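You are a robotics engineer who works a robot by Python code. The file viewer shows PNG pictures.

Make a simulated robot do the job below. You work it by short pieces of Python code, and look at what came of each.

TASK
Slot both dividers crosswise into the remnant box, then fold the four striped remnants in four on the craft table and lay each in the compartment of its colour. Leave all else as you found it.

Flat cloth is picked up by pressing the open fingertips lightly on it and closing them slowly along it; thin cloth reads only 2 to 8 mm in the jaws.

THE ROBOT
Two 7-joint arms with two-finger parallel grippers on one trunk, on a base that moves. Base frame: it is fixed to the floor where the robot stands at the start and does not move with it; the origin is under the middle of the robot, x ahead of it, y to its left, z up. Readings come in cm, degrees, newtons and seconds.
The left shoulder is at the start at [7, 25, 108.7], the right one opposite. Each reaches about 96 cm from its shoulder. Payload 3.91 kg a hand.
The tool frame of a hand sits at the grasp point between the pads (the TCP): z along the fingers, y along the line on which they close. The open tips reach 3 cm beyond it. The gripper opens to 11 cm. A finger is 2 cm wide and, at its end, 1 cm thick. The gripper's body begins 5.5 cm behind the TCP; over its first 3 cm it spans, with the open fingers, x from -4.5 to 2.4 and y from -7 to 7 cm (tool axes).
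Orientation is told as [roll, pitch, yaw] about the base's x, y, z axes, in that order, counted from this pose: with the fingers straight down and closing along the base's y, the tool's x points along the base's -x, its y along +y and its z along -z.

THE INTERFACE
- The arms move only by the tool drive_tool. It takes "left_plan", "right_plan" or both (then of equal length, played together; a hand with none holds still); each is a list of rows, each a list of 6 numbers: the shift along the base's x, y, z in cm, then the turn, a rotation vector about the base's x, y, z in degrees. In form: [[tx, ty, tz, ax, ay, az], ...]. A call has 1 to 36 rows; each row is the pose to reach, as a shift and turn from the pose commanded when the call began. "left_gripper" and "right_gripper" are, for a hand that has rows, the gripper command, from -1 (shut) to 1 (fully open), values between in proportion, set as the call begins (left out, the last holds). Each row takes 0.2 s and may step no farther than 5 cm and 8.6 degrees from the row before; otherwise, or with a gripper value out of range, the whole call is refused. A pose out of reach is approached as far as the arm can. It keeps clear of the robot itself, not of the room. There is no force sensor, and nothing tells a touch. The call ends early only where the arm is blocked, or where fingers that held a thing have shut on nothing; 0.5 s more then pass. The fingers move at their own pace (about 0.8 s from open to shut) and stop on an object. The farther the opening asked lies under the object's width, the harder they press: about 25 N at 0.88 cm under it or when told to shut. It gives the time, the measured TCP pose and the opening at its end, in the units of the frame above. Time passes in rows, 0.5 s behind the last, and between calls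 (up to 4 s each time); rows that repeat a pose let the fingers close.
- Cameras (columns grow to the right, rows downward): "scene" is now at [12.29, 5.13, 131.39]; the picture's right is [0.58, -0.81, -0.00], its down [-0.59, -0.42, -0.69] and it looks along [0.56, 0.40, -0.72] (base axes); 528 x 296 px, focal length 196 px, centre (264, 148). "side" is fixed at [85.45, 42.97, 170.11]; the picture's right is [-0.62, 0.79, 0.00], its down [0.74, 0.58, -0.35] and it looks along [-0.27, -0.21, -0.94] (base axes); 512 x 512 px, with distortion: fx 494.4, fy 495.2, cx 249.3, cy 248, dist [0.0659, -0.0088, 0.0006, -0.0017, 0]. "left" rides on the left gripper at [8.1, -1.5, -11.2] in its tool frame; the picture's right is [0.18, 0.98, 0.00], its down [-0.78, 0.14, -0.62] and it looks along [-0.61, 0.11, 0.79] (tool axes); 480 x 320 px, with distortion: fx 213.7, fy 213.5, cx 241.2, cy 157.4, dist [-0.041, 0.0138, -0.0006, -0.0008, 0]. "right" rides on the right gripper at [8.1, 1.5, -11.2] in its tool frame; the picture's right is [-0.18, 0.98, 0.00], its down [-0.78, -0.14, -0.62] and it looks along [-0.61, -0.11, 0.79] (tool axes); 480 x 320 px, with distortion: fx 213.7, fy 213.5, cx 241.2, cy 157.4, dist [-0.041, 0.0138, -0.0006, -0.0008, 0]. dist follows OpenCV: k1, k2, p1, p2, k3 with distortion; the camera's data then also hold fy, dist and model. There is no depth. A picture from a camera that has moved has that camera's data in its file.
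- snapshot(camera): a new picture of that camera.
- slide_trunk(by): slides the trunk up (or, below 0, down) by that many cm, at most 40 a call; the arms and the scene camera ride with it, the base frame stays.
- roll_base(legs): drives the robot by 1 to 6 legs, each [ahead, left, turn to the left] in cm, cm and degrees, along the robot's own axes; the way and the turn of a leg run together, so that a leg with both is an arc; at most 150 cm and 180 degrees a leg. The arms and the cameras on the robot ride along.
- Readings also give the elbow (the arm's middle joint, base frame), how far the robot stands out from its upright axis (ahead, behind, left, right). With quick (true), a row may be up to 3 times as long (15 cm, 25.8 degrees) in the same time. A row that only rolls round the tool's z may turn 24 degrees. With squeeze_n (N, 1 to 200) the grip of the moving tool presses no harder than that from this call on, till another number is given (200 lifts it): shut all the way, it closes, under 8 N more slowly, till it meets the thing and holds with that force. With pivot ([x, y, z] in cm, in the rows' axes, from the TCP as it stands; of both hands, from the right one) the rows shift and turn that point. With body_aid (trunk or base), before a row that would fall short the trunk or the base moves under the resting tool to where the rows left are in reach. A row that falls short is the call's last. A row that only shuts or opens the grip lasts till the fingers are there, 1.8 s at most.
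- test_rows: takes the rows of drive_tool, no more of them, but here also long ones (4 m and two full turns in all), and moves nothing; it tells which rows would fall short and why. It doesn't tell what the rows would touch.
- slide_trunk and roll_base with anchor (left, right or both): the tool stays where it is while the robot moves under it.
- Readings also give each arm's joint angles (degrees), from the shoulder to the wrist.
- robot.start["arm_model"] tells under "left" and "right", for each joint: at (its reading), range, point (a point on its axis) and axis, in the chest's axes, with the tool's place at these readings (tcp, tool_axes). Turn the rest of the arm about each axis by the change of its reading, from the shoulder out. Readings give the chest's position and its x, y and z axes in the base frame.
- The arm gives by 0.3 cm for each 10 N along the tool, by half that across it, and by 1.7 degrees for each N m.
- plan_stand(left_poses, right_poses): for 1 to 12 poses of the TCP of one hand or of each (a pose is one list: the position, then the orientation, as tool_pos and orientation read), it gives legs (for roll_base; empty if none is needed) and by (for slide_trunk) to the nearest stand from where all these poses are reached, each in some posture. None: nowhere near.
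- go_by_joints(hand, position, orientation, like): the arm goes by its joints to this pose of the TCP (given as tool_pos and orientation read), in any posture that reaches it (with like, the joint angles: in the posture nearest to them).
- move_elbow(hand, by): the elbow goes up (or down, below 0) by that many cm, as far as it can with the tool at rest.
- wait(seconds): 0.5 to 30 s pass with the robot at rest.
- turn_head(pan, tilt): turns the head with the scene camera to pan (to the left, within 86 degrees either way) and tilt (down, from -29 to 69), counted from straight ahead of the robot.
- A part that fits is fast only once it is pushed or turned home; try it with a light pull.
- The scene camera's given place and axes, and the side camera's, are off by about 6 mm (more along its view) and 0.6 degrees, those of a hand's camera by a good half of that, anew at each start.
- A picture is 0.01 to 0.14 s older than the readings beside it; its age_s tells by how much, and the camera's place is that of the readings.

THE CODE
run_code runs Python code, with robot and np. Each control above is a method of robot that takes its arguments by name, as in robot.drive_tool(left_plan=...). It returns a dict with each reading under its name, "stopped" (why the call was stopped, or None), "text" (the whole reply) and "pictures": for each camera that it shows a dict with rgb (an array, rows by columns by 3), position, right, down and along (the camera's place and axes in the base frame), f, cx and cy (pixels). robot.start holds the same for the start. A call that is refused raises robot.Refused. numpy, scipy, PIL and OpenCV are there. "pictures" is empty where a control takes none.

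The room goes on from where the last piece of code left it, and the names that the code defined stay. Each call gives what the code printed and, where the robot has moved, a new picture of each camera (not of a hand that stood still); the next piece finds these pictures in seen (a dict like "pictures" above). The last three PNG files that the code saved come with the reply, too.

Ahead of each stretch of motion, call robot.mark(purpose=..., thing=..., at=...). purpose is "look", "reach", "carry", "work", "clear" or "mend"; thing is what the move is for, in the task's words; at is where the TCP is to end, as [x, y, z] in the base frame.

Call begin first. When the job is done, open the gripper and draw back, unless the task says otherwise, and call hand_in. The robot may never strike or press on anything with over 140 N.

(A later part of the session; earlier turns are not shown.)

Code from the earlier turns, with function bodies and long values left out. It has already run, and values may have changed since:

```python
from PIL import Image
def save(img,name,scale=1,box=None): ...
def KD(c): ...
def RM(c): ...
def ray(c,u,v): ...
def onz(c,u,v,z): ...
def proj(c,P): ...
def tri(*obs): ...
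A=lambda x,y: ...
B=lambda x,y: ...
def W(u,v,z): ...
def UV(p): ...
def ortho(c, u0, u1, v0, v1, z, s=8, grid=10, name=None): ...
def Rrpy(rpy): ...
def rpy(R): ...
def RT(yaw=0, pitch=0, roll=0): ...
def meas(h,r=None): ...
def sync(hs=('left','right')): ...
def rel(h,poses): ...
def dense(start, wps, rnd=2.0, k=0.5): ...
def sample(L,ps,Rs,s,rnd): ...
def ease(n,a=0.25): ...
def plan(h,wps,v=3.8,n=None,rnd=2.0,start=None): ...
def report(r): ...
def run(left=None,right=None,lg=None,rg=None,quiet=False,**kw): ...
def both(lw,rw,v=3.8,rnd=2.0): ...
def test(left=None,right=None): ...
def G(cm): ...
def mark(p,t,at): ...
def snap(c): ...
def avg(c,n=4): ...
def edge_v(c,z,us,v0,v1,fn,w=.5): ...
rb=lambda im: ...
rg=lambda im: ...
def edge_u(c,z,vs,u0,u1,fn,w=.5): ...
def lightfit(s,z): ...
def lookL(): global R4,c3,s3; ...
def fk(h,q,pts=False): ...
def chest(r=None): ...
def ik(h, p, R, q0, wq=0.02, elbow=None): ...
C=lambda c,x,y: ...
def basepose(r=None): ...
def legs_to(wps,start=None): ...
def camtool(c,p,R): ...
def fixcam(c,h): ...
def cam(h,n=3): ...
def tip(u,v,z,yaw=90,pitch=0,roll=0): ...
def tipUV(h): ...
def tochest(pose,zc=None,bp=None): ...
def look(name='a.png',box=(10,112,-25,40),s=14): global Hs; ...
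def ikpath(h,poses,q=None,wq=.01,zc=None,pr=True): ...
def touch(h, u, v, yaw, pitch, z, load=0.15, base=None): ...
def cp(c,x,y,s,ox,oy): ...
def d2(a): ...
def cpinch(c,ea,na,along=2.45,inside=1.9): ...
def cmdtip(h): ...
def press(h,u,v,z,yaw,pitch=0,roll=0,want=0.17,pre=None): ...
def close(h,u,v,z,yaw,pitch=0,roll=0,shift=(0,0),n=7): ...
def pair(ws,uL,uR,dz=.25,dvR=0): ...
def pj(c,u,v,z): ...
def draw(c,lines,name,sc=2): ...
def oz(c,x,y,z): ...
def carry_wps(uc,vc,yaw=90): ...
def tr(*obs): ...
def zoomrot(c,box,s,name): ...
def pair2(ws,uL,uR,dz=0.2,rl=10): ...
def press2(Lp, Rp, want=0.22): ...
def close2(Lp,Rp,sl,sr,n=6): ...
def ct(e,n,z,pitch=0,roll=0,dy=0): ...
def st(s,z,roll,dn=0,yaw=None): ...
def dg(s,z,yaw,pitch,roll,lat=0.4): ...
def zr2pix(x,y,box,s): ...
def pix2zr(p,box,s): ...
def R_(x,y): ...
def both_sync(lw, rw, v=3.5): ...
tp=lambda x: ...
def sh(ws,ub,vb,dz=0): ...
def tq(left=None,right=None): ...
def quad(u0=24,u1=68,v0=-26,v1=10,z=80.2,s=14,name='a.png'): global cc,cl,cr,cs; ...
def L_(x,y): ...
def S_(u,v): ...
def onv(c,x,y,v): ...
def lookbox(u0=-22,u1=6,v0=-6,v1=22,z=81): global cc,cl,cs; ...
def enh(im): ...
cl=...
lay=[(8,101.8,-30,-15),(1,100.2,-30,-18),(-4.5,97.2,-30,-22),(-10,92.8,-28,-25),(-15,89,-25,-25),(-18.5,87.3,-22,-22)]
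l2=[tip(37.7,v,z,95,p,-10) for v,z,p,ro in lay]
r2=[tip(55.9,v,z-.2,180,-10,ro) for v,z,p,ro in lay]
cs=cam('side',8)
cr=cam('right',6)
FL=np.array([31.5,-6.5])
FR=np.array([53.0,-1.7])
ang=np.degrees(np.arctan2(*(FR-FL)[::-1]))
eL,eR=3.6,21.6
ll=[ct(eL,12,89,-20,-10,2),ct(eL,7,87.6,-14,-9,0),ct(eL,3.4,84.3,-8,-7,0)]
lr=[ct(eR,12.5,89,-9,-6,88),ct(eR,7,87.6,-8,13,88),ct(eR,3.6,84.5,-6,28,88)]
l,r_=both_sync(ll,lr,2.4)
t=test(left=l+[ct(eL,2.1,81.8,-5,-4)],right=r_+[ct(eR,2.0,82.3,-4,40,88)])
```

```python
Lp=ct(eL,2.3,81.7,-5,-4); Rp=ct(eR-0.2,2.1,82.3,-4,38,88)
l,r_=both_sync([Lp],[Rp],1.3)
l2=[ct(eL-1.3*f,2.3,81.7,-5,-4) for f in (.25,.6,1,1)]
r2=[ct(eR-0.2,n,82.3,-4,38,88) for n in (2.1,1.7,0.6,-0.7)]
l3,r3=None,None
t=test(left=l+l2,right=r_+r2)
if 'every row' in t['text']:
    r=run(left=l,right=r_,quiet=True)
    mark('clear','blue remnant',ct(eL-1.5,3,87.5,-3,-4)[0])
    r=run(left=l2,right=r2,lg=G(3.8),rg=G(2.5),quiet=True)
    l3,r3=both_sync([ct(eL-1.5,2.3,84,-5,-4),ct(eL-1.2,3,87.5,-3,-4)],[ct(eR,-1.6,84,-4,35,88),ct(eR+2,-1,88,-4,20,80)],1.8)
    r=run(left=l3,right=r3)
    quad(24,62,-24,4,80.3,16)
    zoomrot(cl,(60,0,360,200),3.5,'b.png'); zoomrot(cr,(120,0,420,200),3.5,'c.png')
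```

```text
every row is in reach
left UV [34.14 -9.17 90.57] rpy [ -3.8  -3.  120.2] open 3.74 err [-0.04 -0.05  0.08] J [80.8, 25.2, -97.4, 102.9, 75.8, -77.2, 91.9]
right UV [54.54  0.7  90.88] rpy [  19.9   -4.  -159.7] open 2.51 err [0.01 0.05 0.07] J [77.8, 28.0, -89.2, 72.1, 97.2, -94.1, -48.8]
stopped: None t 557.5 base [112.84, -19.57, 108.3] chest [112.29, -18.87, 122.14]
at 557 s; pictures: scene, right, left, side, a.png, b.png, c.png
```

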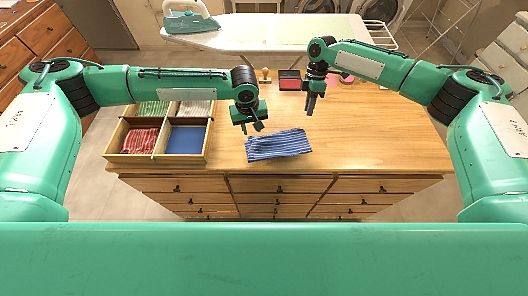

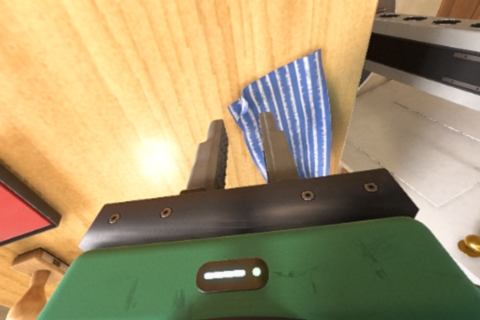

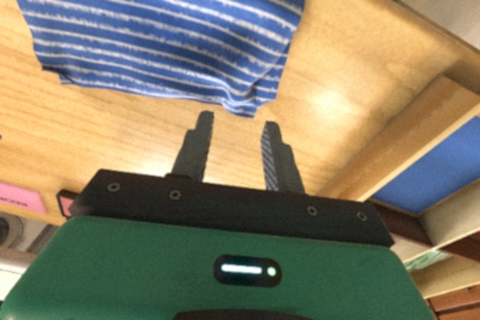

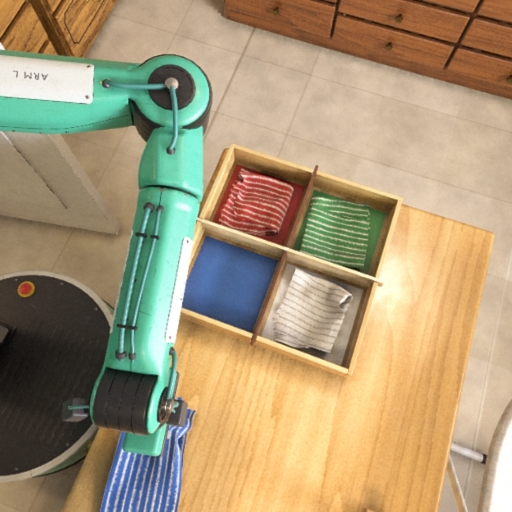

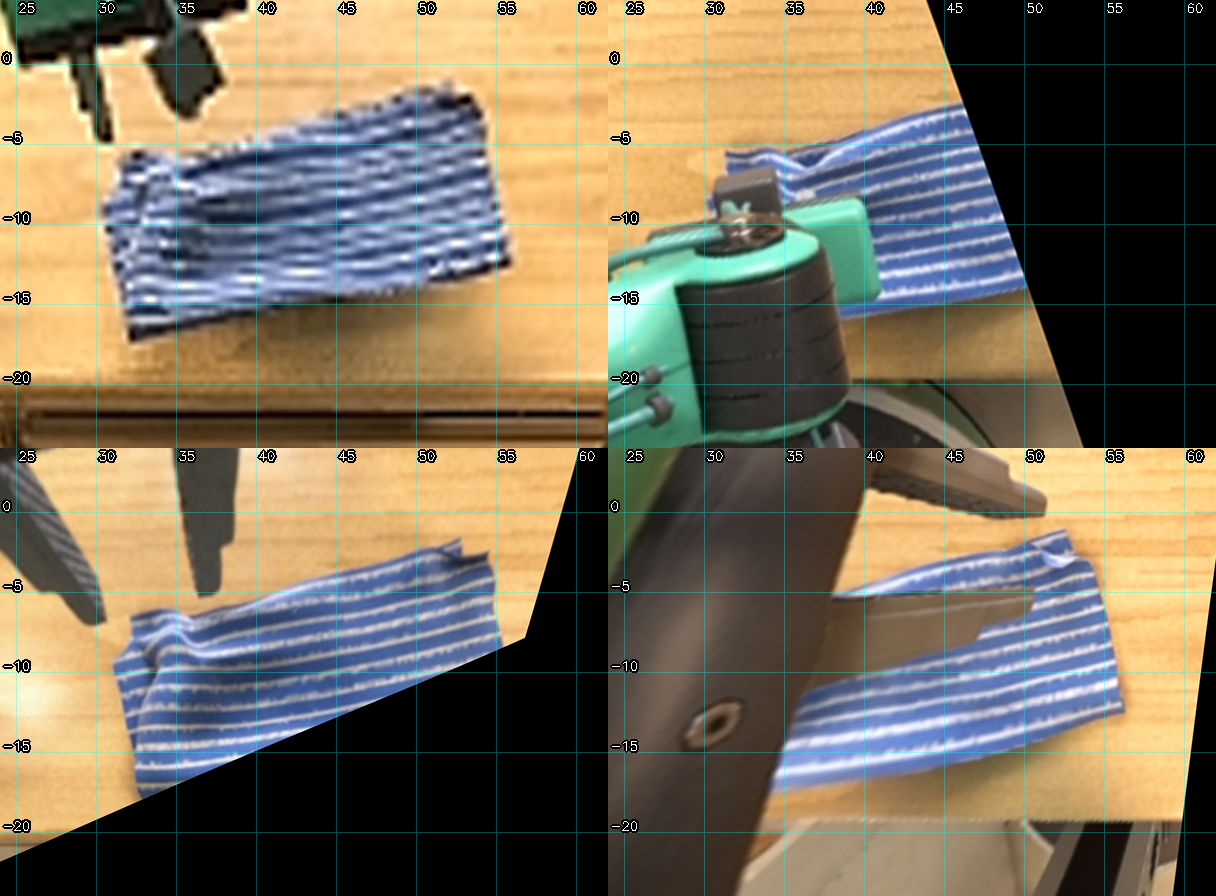

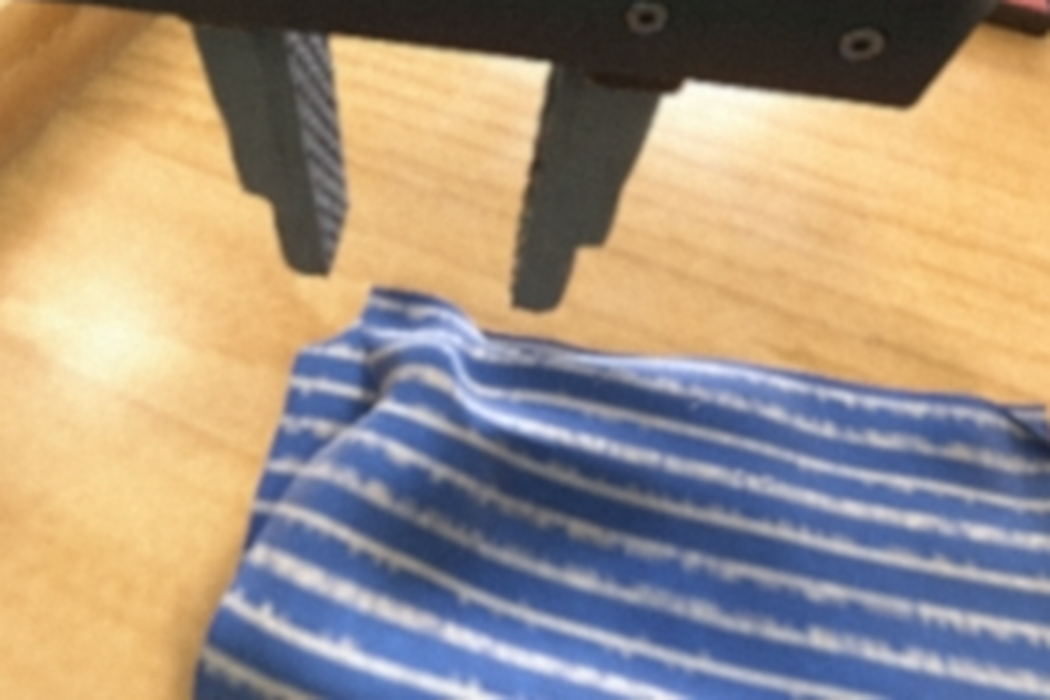

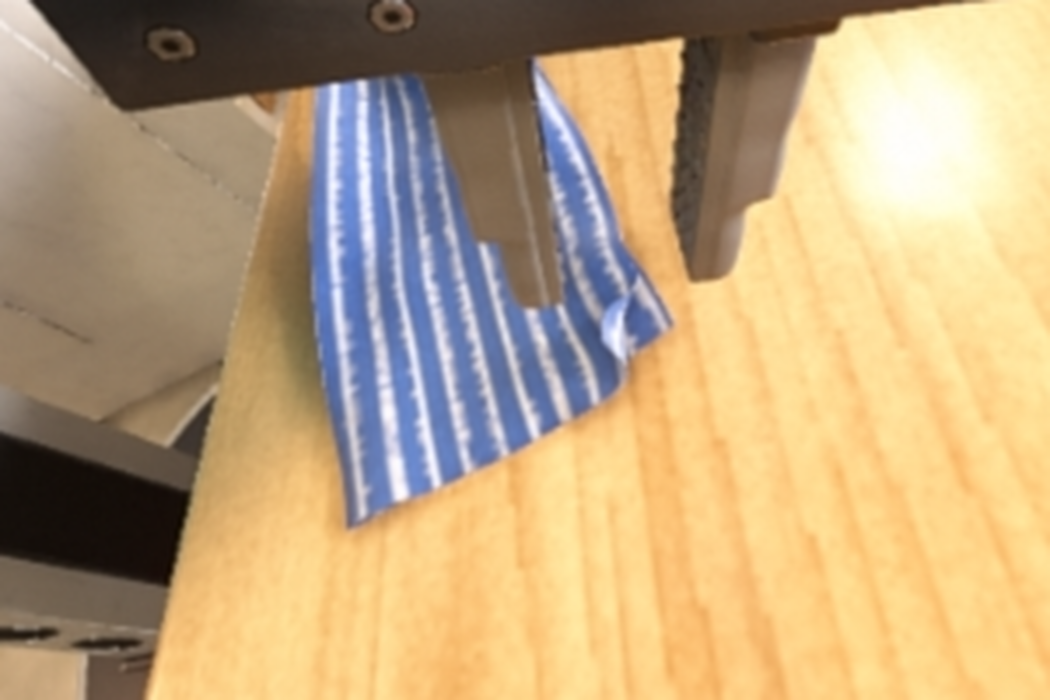

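```python
M0=np.array([31.8,-12.4]); M1=np.array([55.0,-7.5]); Ls=np.linalg.norm(M1-M0); a_=(M1-M0)/Ls; fy=90+np.degrees(np.arctan2(a_[1],a_[0])); print(Ls,fy)
sg=Ls+0.6-1.9
mark('reach','blue remnant',st(sg,79.9,2)[0])
ll=[st(9,88,-1,1.5),st(sg-2,86.5,2,0),st(sg,84,2,0)]
lr=[tip(65,-2,90,160,-6,17),tip(76,-6,92,135,-6,18),tip(80,-8,93,120,-4,20)]
l,r_=both_sync(ll,lr,3.4)
t=test(left=l+[st(sg,79.9,2)],right=r_+[r_[-1]])
if 'every row' in t['text']:
    r=run(left=l,right=r_)
    cl=cam('left',3); ortho(cl,42,64,-17,3,80.3,40,2,'a.png')
```

```text
23.71181140275875 101.92599238241945
every row is in reach
left UV [53.81 -7.81 87.07] rpy [  1.8   0.  119.8] open 3.74 err [-0.   -0.07  0.07] J [77.7, -6.0, -98.2, 70.4, 80.4, -81.1, 89.9]
right UV [80.96 -7.73 95.83] rpy [ 20.   -4.  137.8] open 2.51 err [-0.   -0.08  0.02] J [75.4, 69.5, -83.0, 92.8, 104.9, -82.3, -9.8]
stopped: None t 560.9 base [112.85, -19.57, 108.3] chest [112.55, -18.87, 122.1]
at 561 s; pictures: scene, right, left, side, a.png
```

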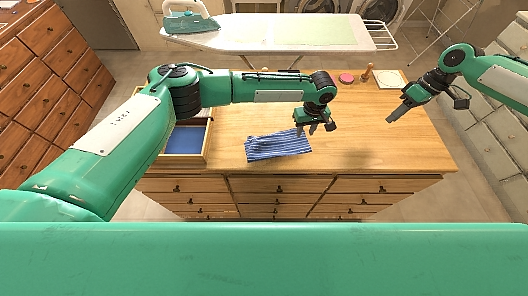

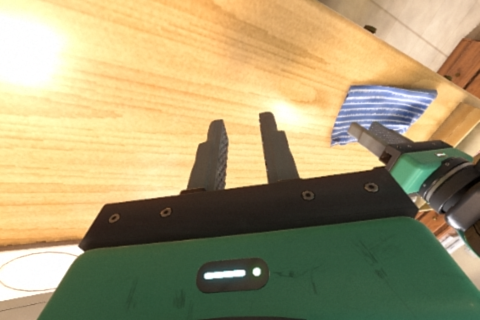

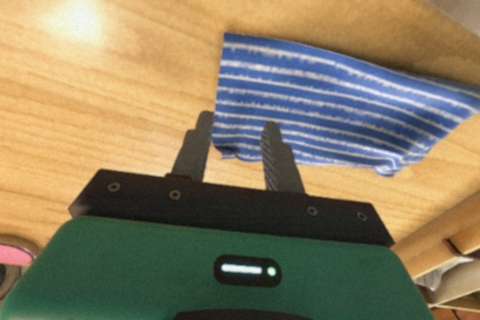

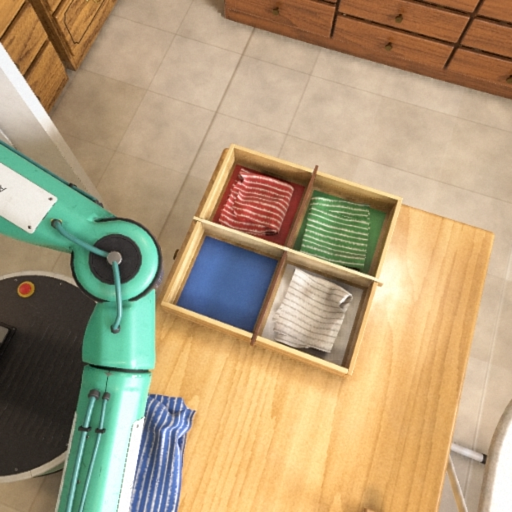

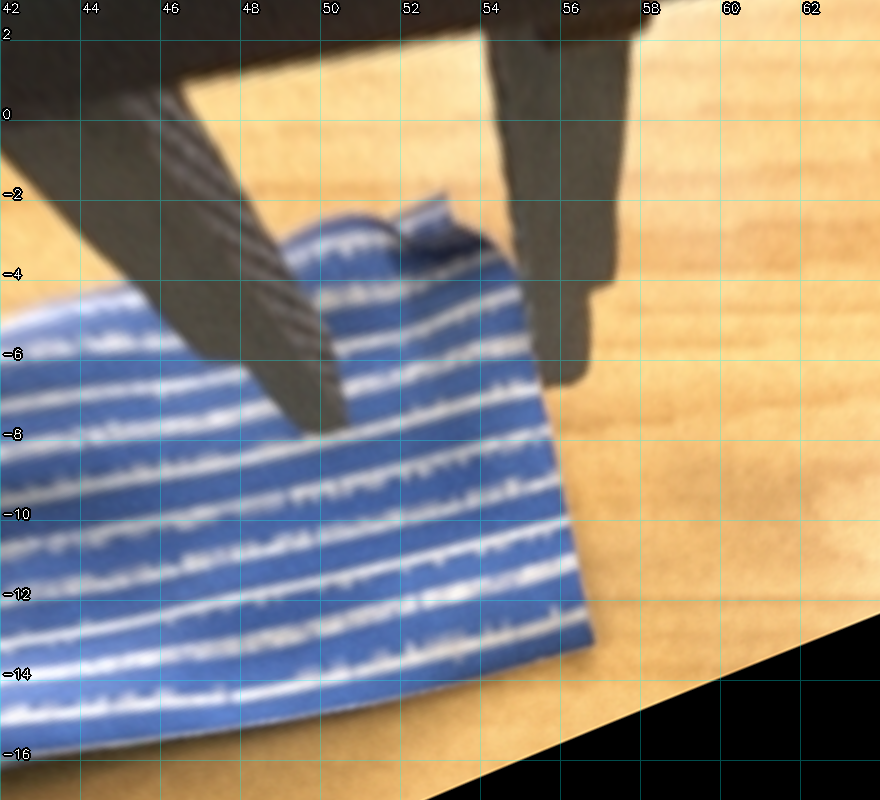

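```python
P=(54.3,-8.3,79.9,102,0,2)
w=plan('left',[tip(54.3,-8.3,82,102,0,2),tip(54.3,-8.3,80.7,102,0,2)],v=1.8)+[tip(54.3,-8.3,80.25,102,0,2),tip(*P)]
r=run(left=w,lg=G(4.1)); print(tipUV('left'))
cl=cam('left',3); zoomrot(cl,(150,40,330,160),6,'a.png')
```

```text
left UV [54.37 -8.37 83.09] rpy [  1.8   0.  119.8] open 4.14 err [ 0.   -0.1   0.19] J [74.9, -7.6, -100.8, 67.3, 79.1, -78.0, 89.5]
right UV [80.95 -7.73 95.86] rpy [ 19.9  -4.  137.8] open 2.51 err [-0.01 -0.08  0.05] J [75.5, 69.5, -83.0, 92.8, 104.9, -82.3, -9.7]
stopped: None t 562.0 base [112.84, -19.57, 108.3] chest [112.56, -18.9, 122.06]
[54.28 -8.39 80.09]
at 562 s; pictures: scene, left, side, a.png
```

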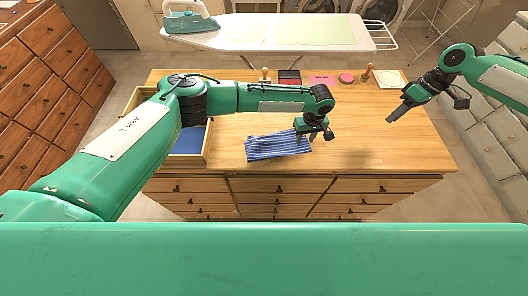

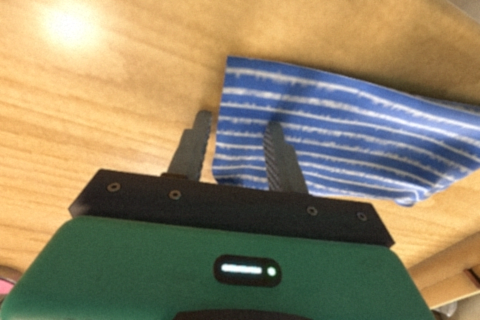

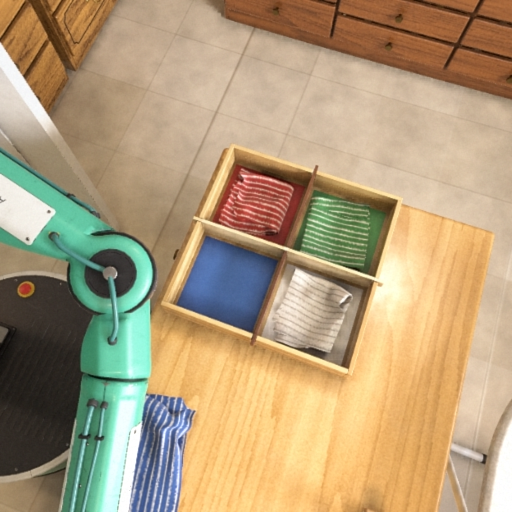

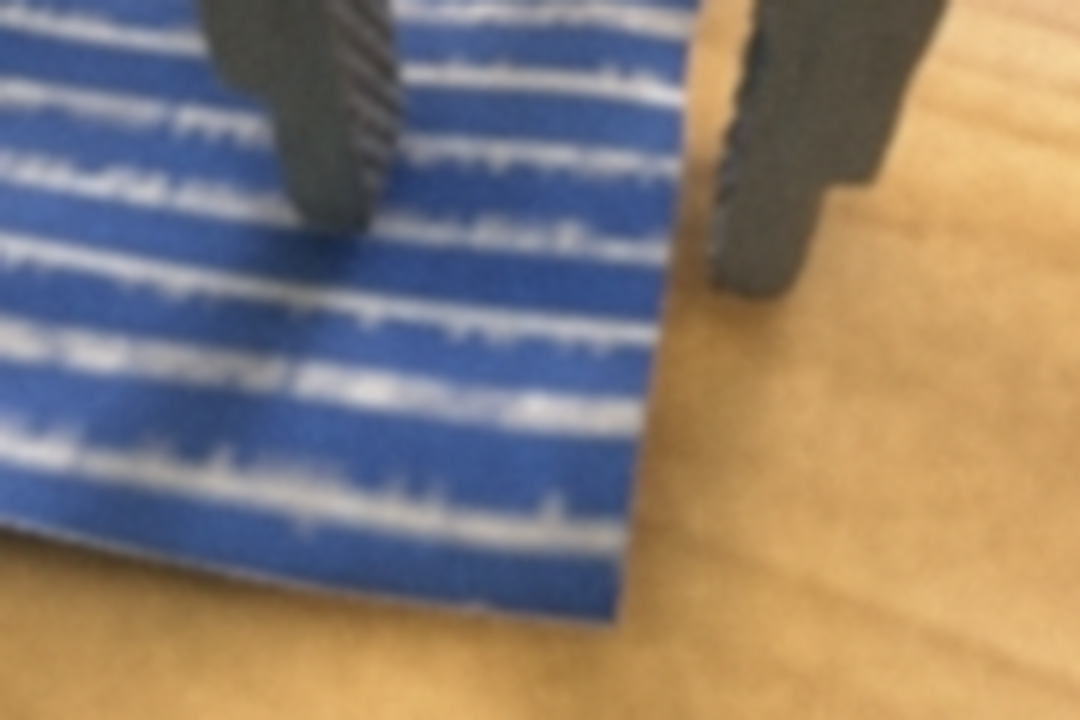

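```python
mark('work','blue remnant',tip(52.6,-8.7,79.95,102,0,2)[0])
r=close('left',54.3,-8.3,79.88,102,0,2,shift=(-1.72,-0.37),n=7)
print(tipUV('left'))
cl=cam('left',3); cr=cam('right',4); zoomrot(cl,(130,20,370,180),5,'a.png'); zoomrot(cr,(310,70,450,170),8,'b.png')
```

```text
left opening 1.94 0.24
[52.61 -8.77 80.13]
at 564 s; pictures: scene, left, side, a.png, b.png
```

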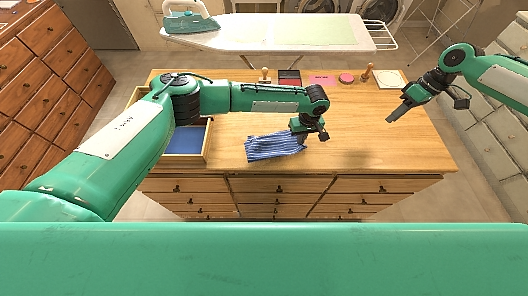

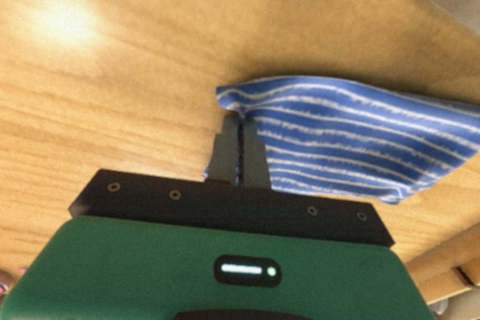

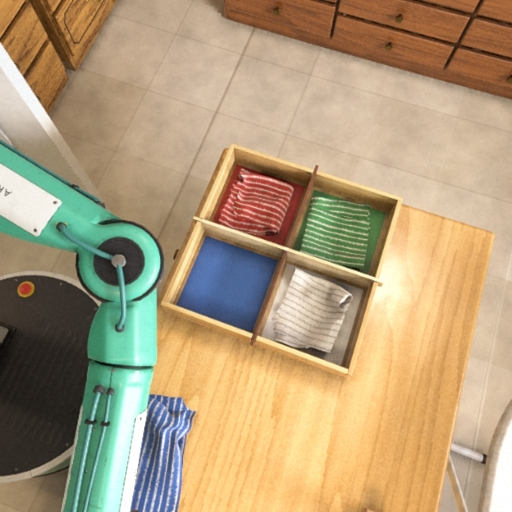

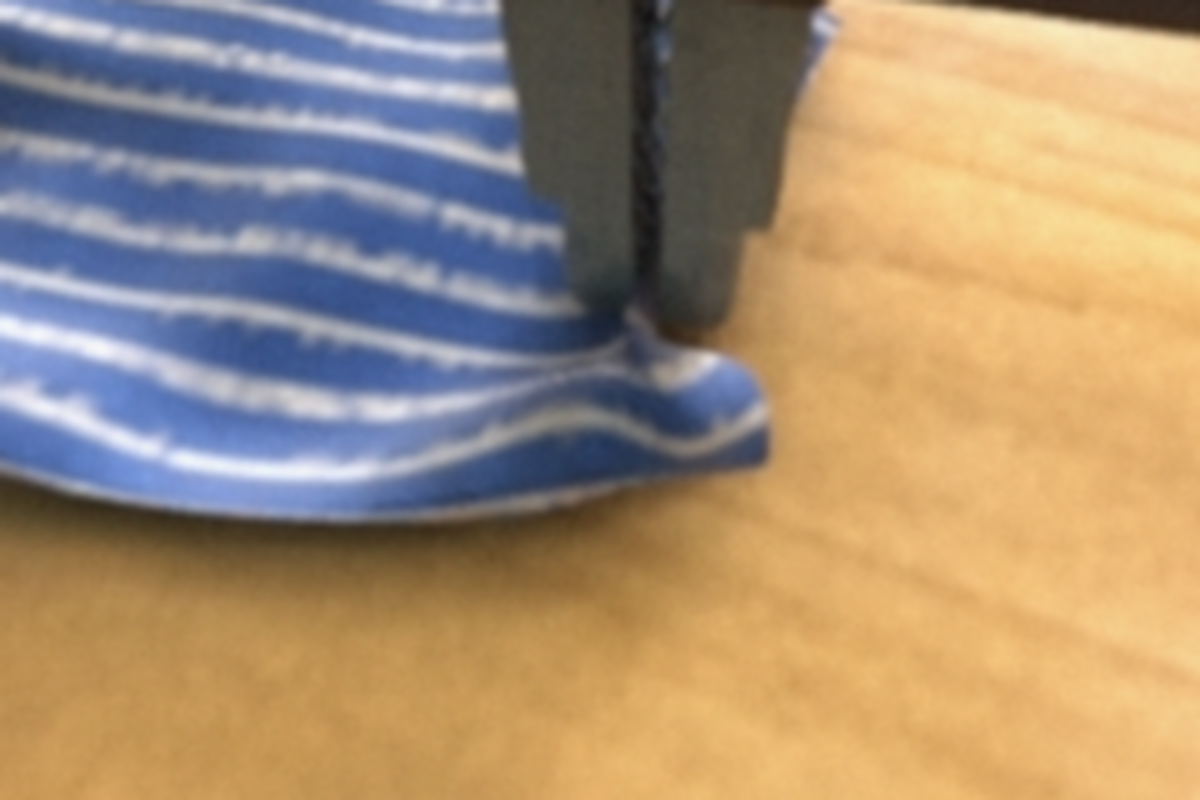

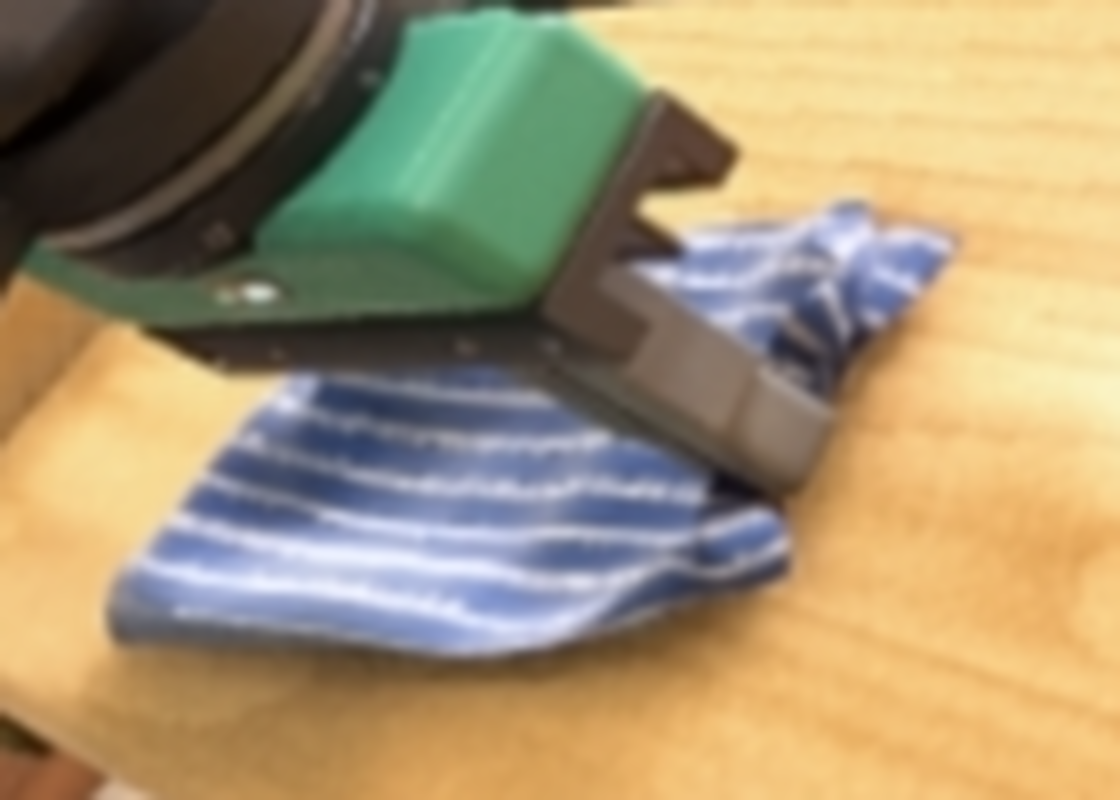

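```python
M0=np.array([32.0,-12.7]); M1=np.array([55.6,-8.1]); a_=(M1-M0)/np.linalg.norm(M1-M0); fy=101
print((tipUV('left')[:2]-M0)@a_)
w=plan('left',[st(20.5,83,0),st(17.4,87,-10)],v=2.4)
mark('work','blue remnant',st(3.0,82.9,-42)[0])
r=run(left=w)
cl=cam('left',3); cr=cam('right',4); zoomrot(cl,(130,20,370,180),5,'a.png'); zoomrot(cr,(320,70,460,180),8,'b.png')
```

```text
20.979301806038773
left UV [48.56 -9.51 90.09] rpy [-10.2  -0.2 118.8] open 0.22 err [ 0.   -0.04  0.14] J [78.5, 8.6, -95.4, 90.2, 77.5, -72.7, 93.8]
right UV [81.   -7.71 95.82] rpy [ 20.   -4.  137.8] open 2.51 err [ 0.03 -0.05  0.01] J [75.4, 69.5, -83.0, 92.7, 104.9, -82.3, -9.9]
stopped: None t 566.0 base [112.85, -19.57, 108.3] chest [112.52, -18.87, 122.08]
at 566 s; pictures: scene, left, side, a.png, b.png
```

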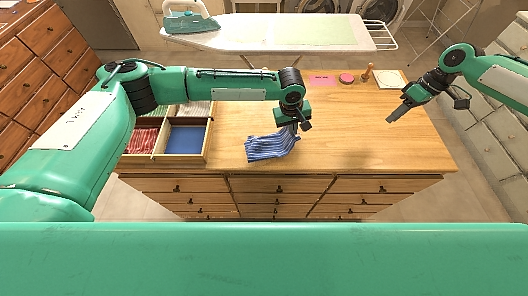

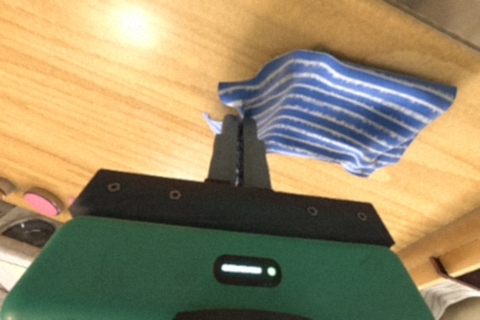

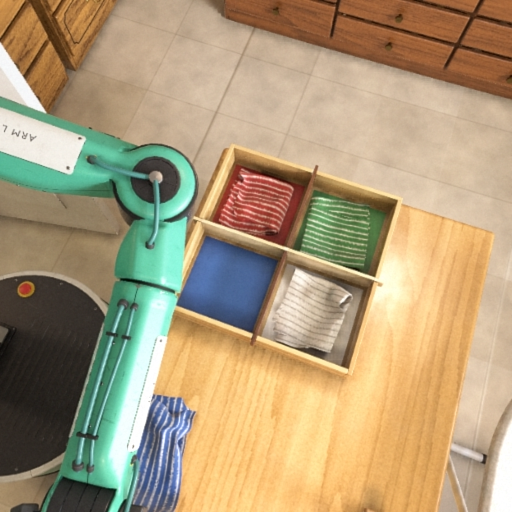

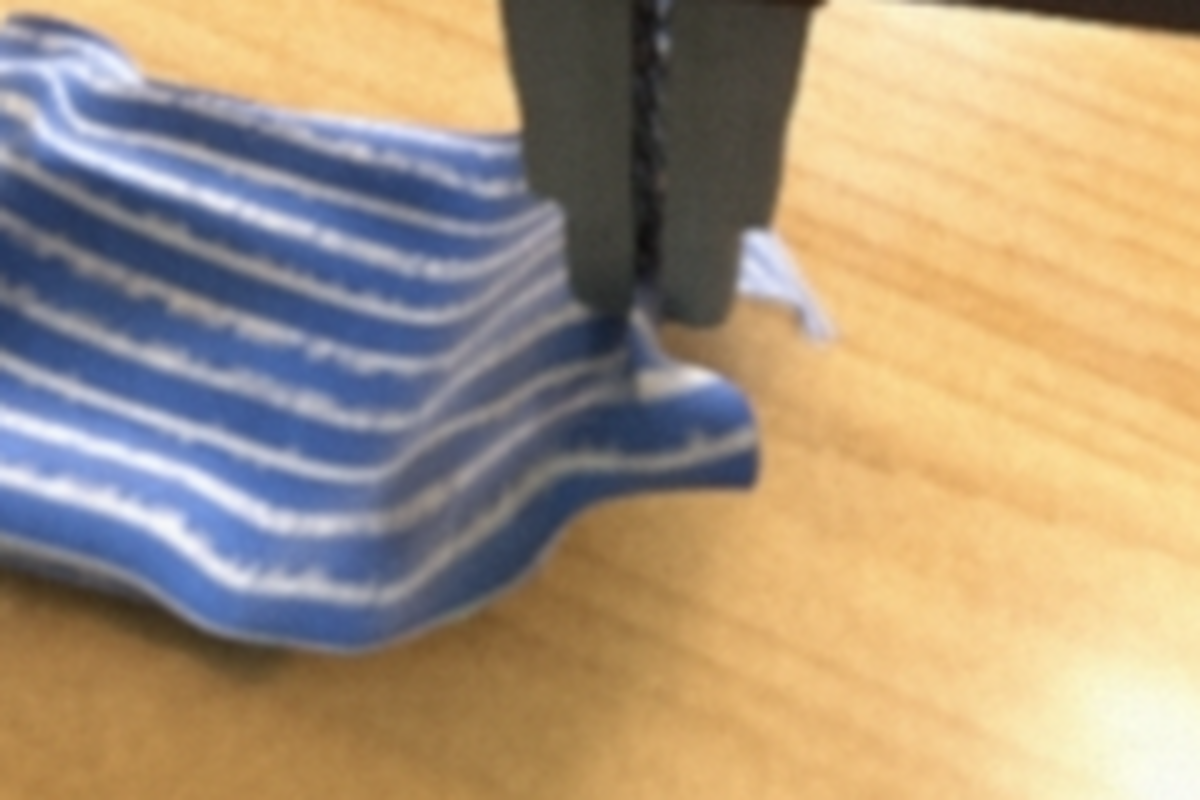

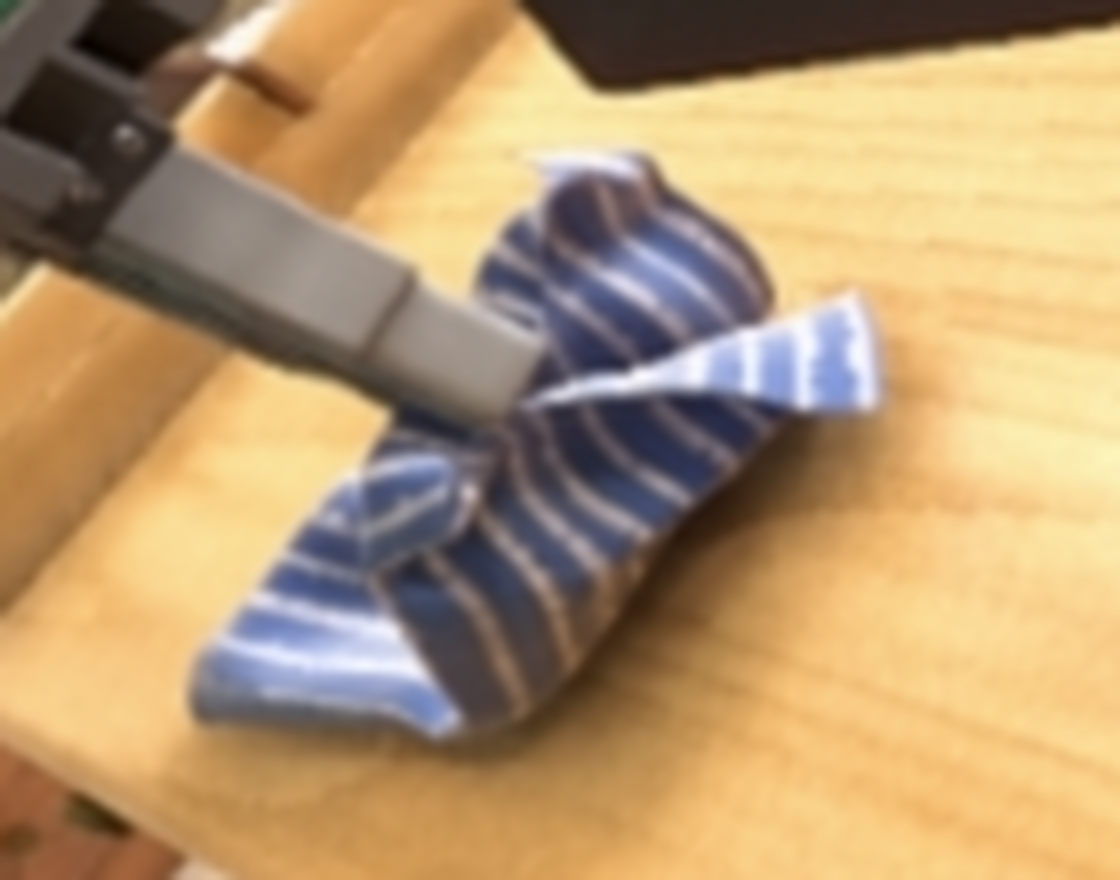

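```python
mark('mend','blue remnant',st(22,80,1)[0])
w=plan('left',[st(20.6,83.2,0),st(20.3,81.2,1)],v=2.2)
w2=[st(20.3+2.0*f,81.2+0.6*f,1) for f in (.25,.6,1)]
r=run(left=w,quiet=True); r=run(left=w2,lg=G(4.3))
cl=cam('left',3); cr=cam('right',4); zoomrot(cr,(320,70,460,180),8,'b.png')
Image.fromarray(enh(ortho(cl,42,64,-17,3,80.3,40,2))).save('a.png')
```

```text
left UV [53.91 -8.48 84.9 ] rpy [  0.9   0.1 118.8] open 4.33 err [-0.01 -0.06  0.1 ] J [76.0, -5.8, -99.5, 70.6, 79.2, -78.7, 89.5]
right UV [81.   -7.71 95.82] rpy [ 20.   -4.  137.8] open 2.51 err [ 0.03 -0.05  0.01] J [75.4, 69.5, -83.0, 92.7, 104.8, -82.2, -9.8]
stopped: None t 568.8 base [112.84, -19.57, 108.3] chest [112.59, -18.86, 122.14]
at 569 s; pictures: scene, left, side, b.png, a.png
```

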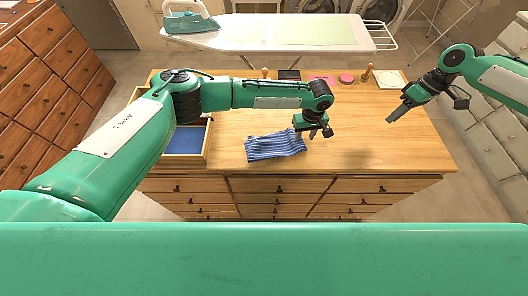

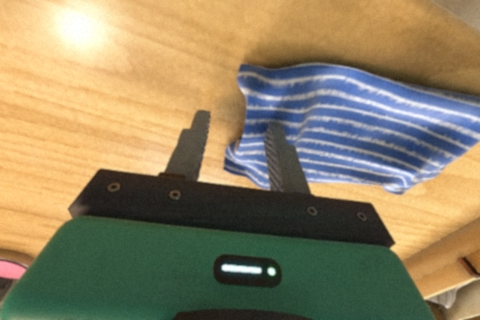

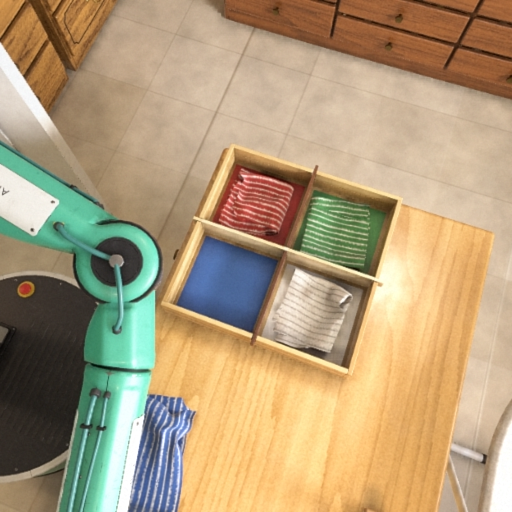

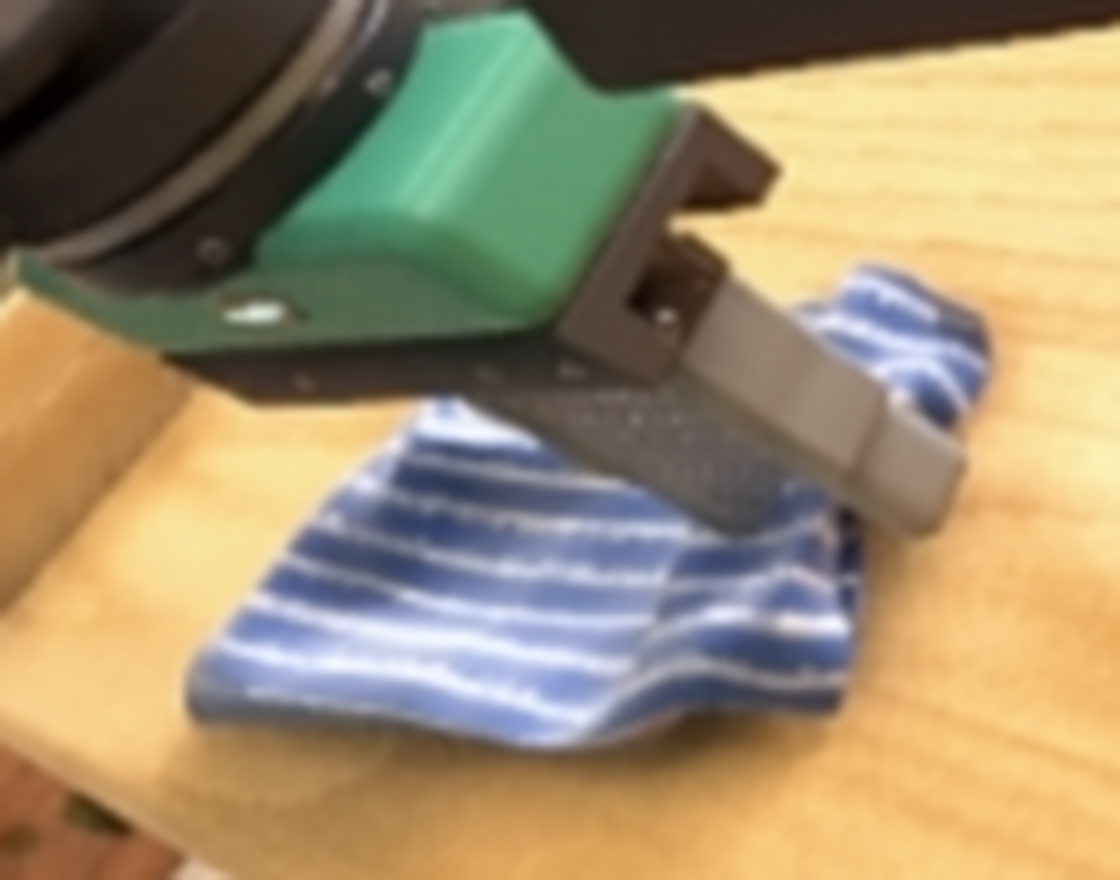

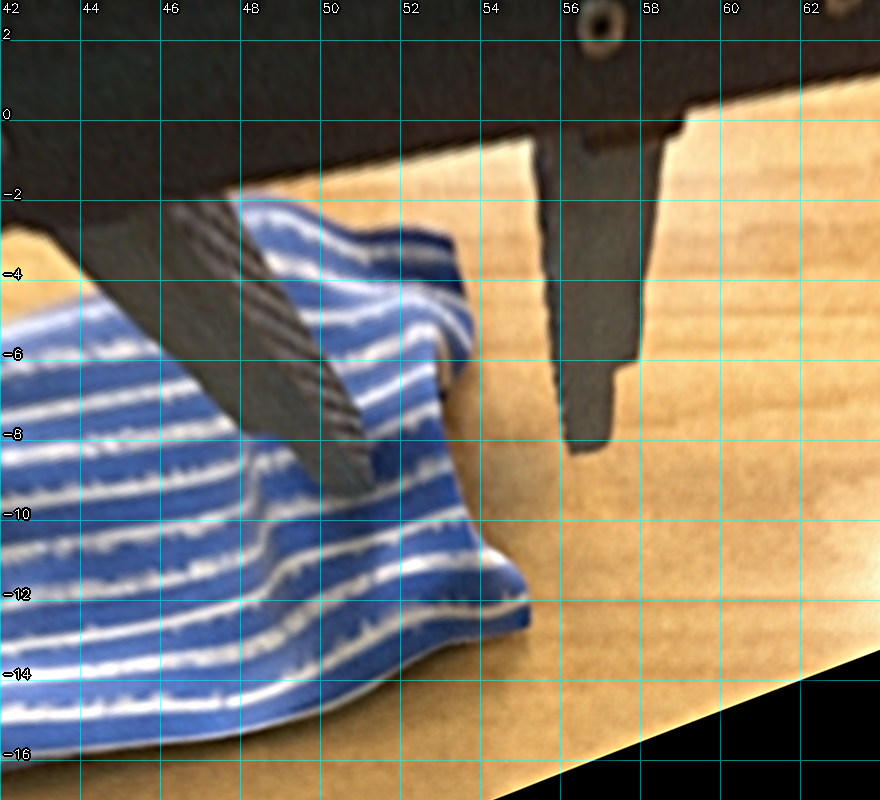

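```python
w=plan('left',[st(22.3,87.5,0)],v=2.2)
r=run(left=w)
cl=cam('left',5); cr=cam('right',8); cc=cam('scene',6)
zoomrot(cr,(320,70,450,170),9,'b.png')
Image.fromarray(enh(ortho(cl,36,62,-19,3,80.3,40,2))).save('a.png')
save(cc['rgb'],'c.png',13,(238,120,322,170))
```

```text
left UV [53.88 -8.56 90.66] rpy [ -0.1  -0.3 118.7] open 4.33 err [ 0.03 -0.12  0.16] J [80.6, -4.3, -96.7, 75.3, 81.9, -81.7, 91.5]
right UV [80.95 -7.73 95.85] rpy [ 20.   -4.  137.8] open 2.51 err [-0.01 -0.08  0.04] J [75.4, 69.5, -83.0, 92.7, 104.9, -82.3, -9.8]
stopped: None t 569.7 base [112.84, -19.57, 108.3] chest [112.54, -18.89, 122.1]
at 570 s; pictures: scene, left, side, b.png, a.png, c.png
```

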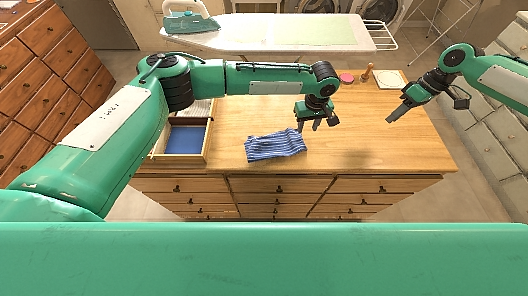

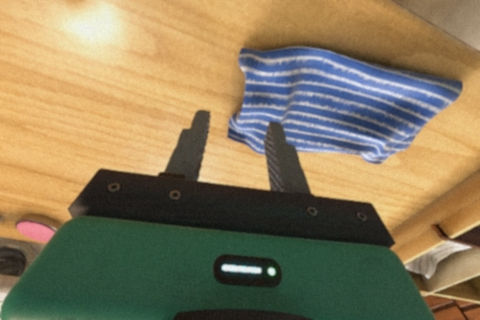

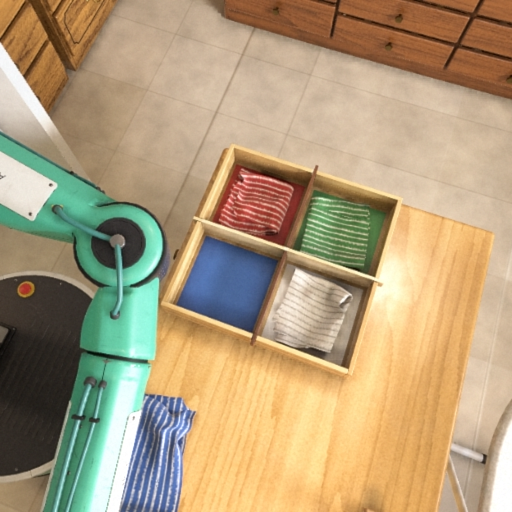

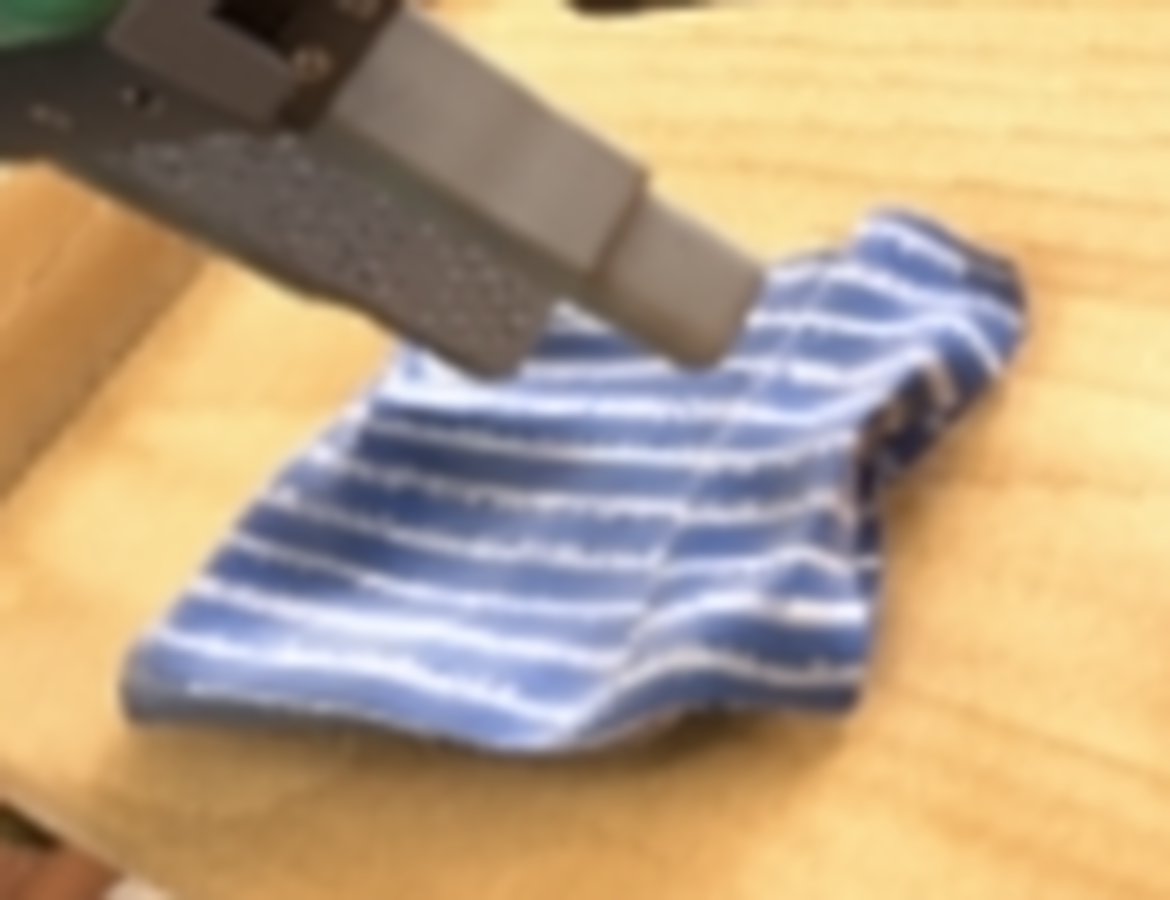

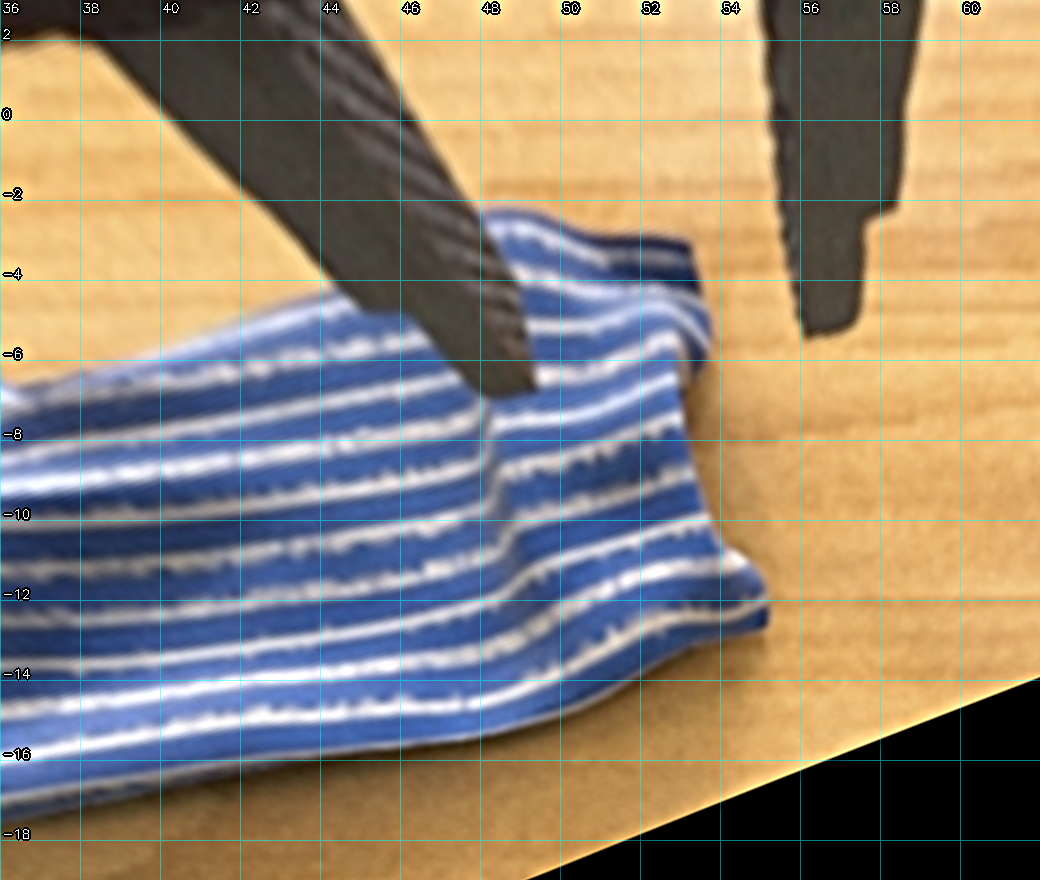

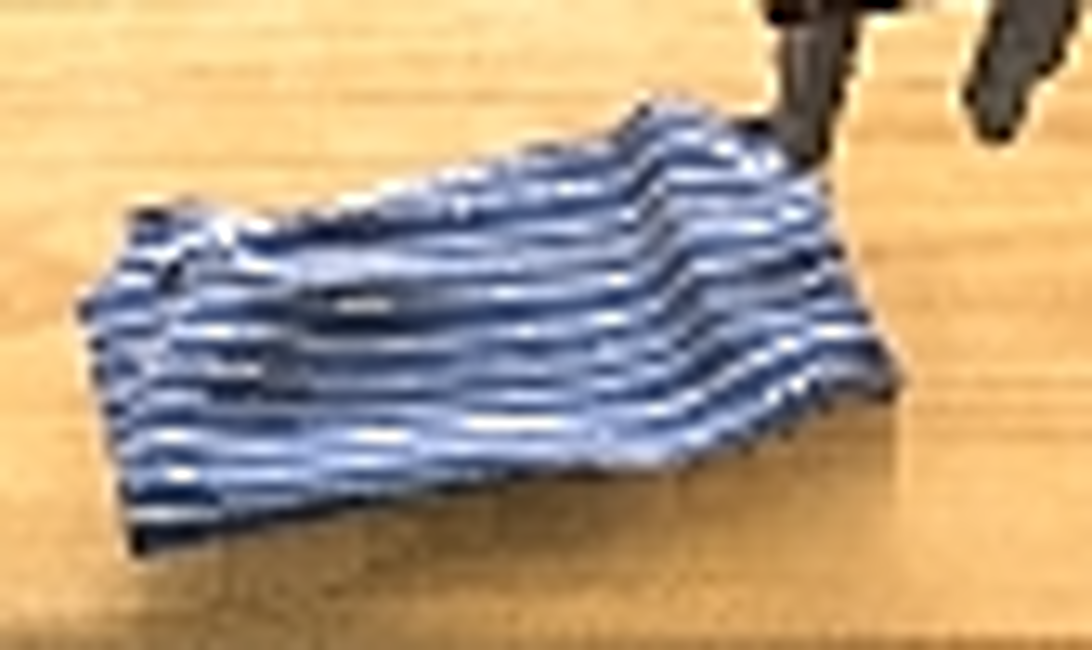

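```python
P=(52.15,-8.7,79.85,101,0,1.4)
w=plan('left',[tip(52.15,-8.7,83.5,101,0,1.4),tip(52.15,-8.7,80.7,101,0,1.4)],v=1.8)+[tip(52.15,-8.7,80.25,101,0,1.4),tip(*P)]
r=run(left=w); print(tipUV('left'))
cl=cam('left',3); zoomrot(cl,(150,40,330,180),6,'a.png'); cr=cam('right',6); zoomrot(cr,(320,70,450,170),9,'b.png')
```

```text
left UV [52.16 -8.81 83.1 ] rpy [  1.4   0.  118.8] open 4.33 err [-0.03 -0.13  0.25] J [75.2, -4.0, -101.1, 72.3, 78.4, -77.5, 89.9]
right UV [80.97 -7.74 95.86] rpy [ 19.9  -4.  137.8] open 2.51 err [ 0.01 -0.09  0.05] J [75.4, 69.5, -83.0, 92.7, 104.9, -82.3, -9.8]
stopped: None t 571.5 base [112.84, -19.57, 108.3] chest [112.55, -18.91, 122.12]
[52.08 -8.82 80.1 ]
at 572 s; pictures: scene, left, side, a.png, b.png
```

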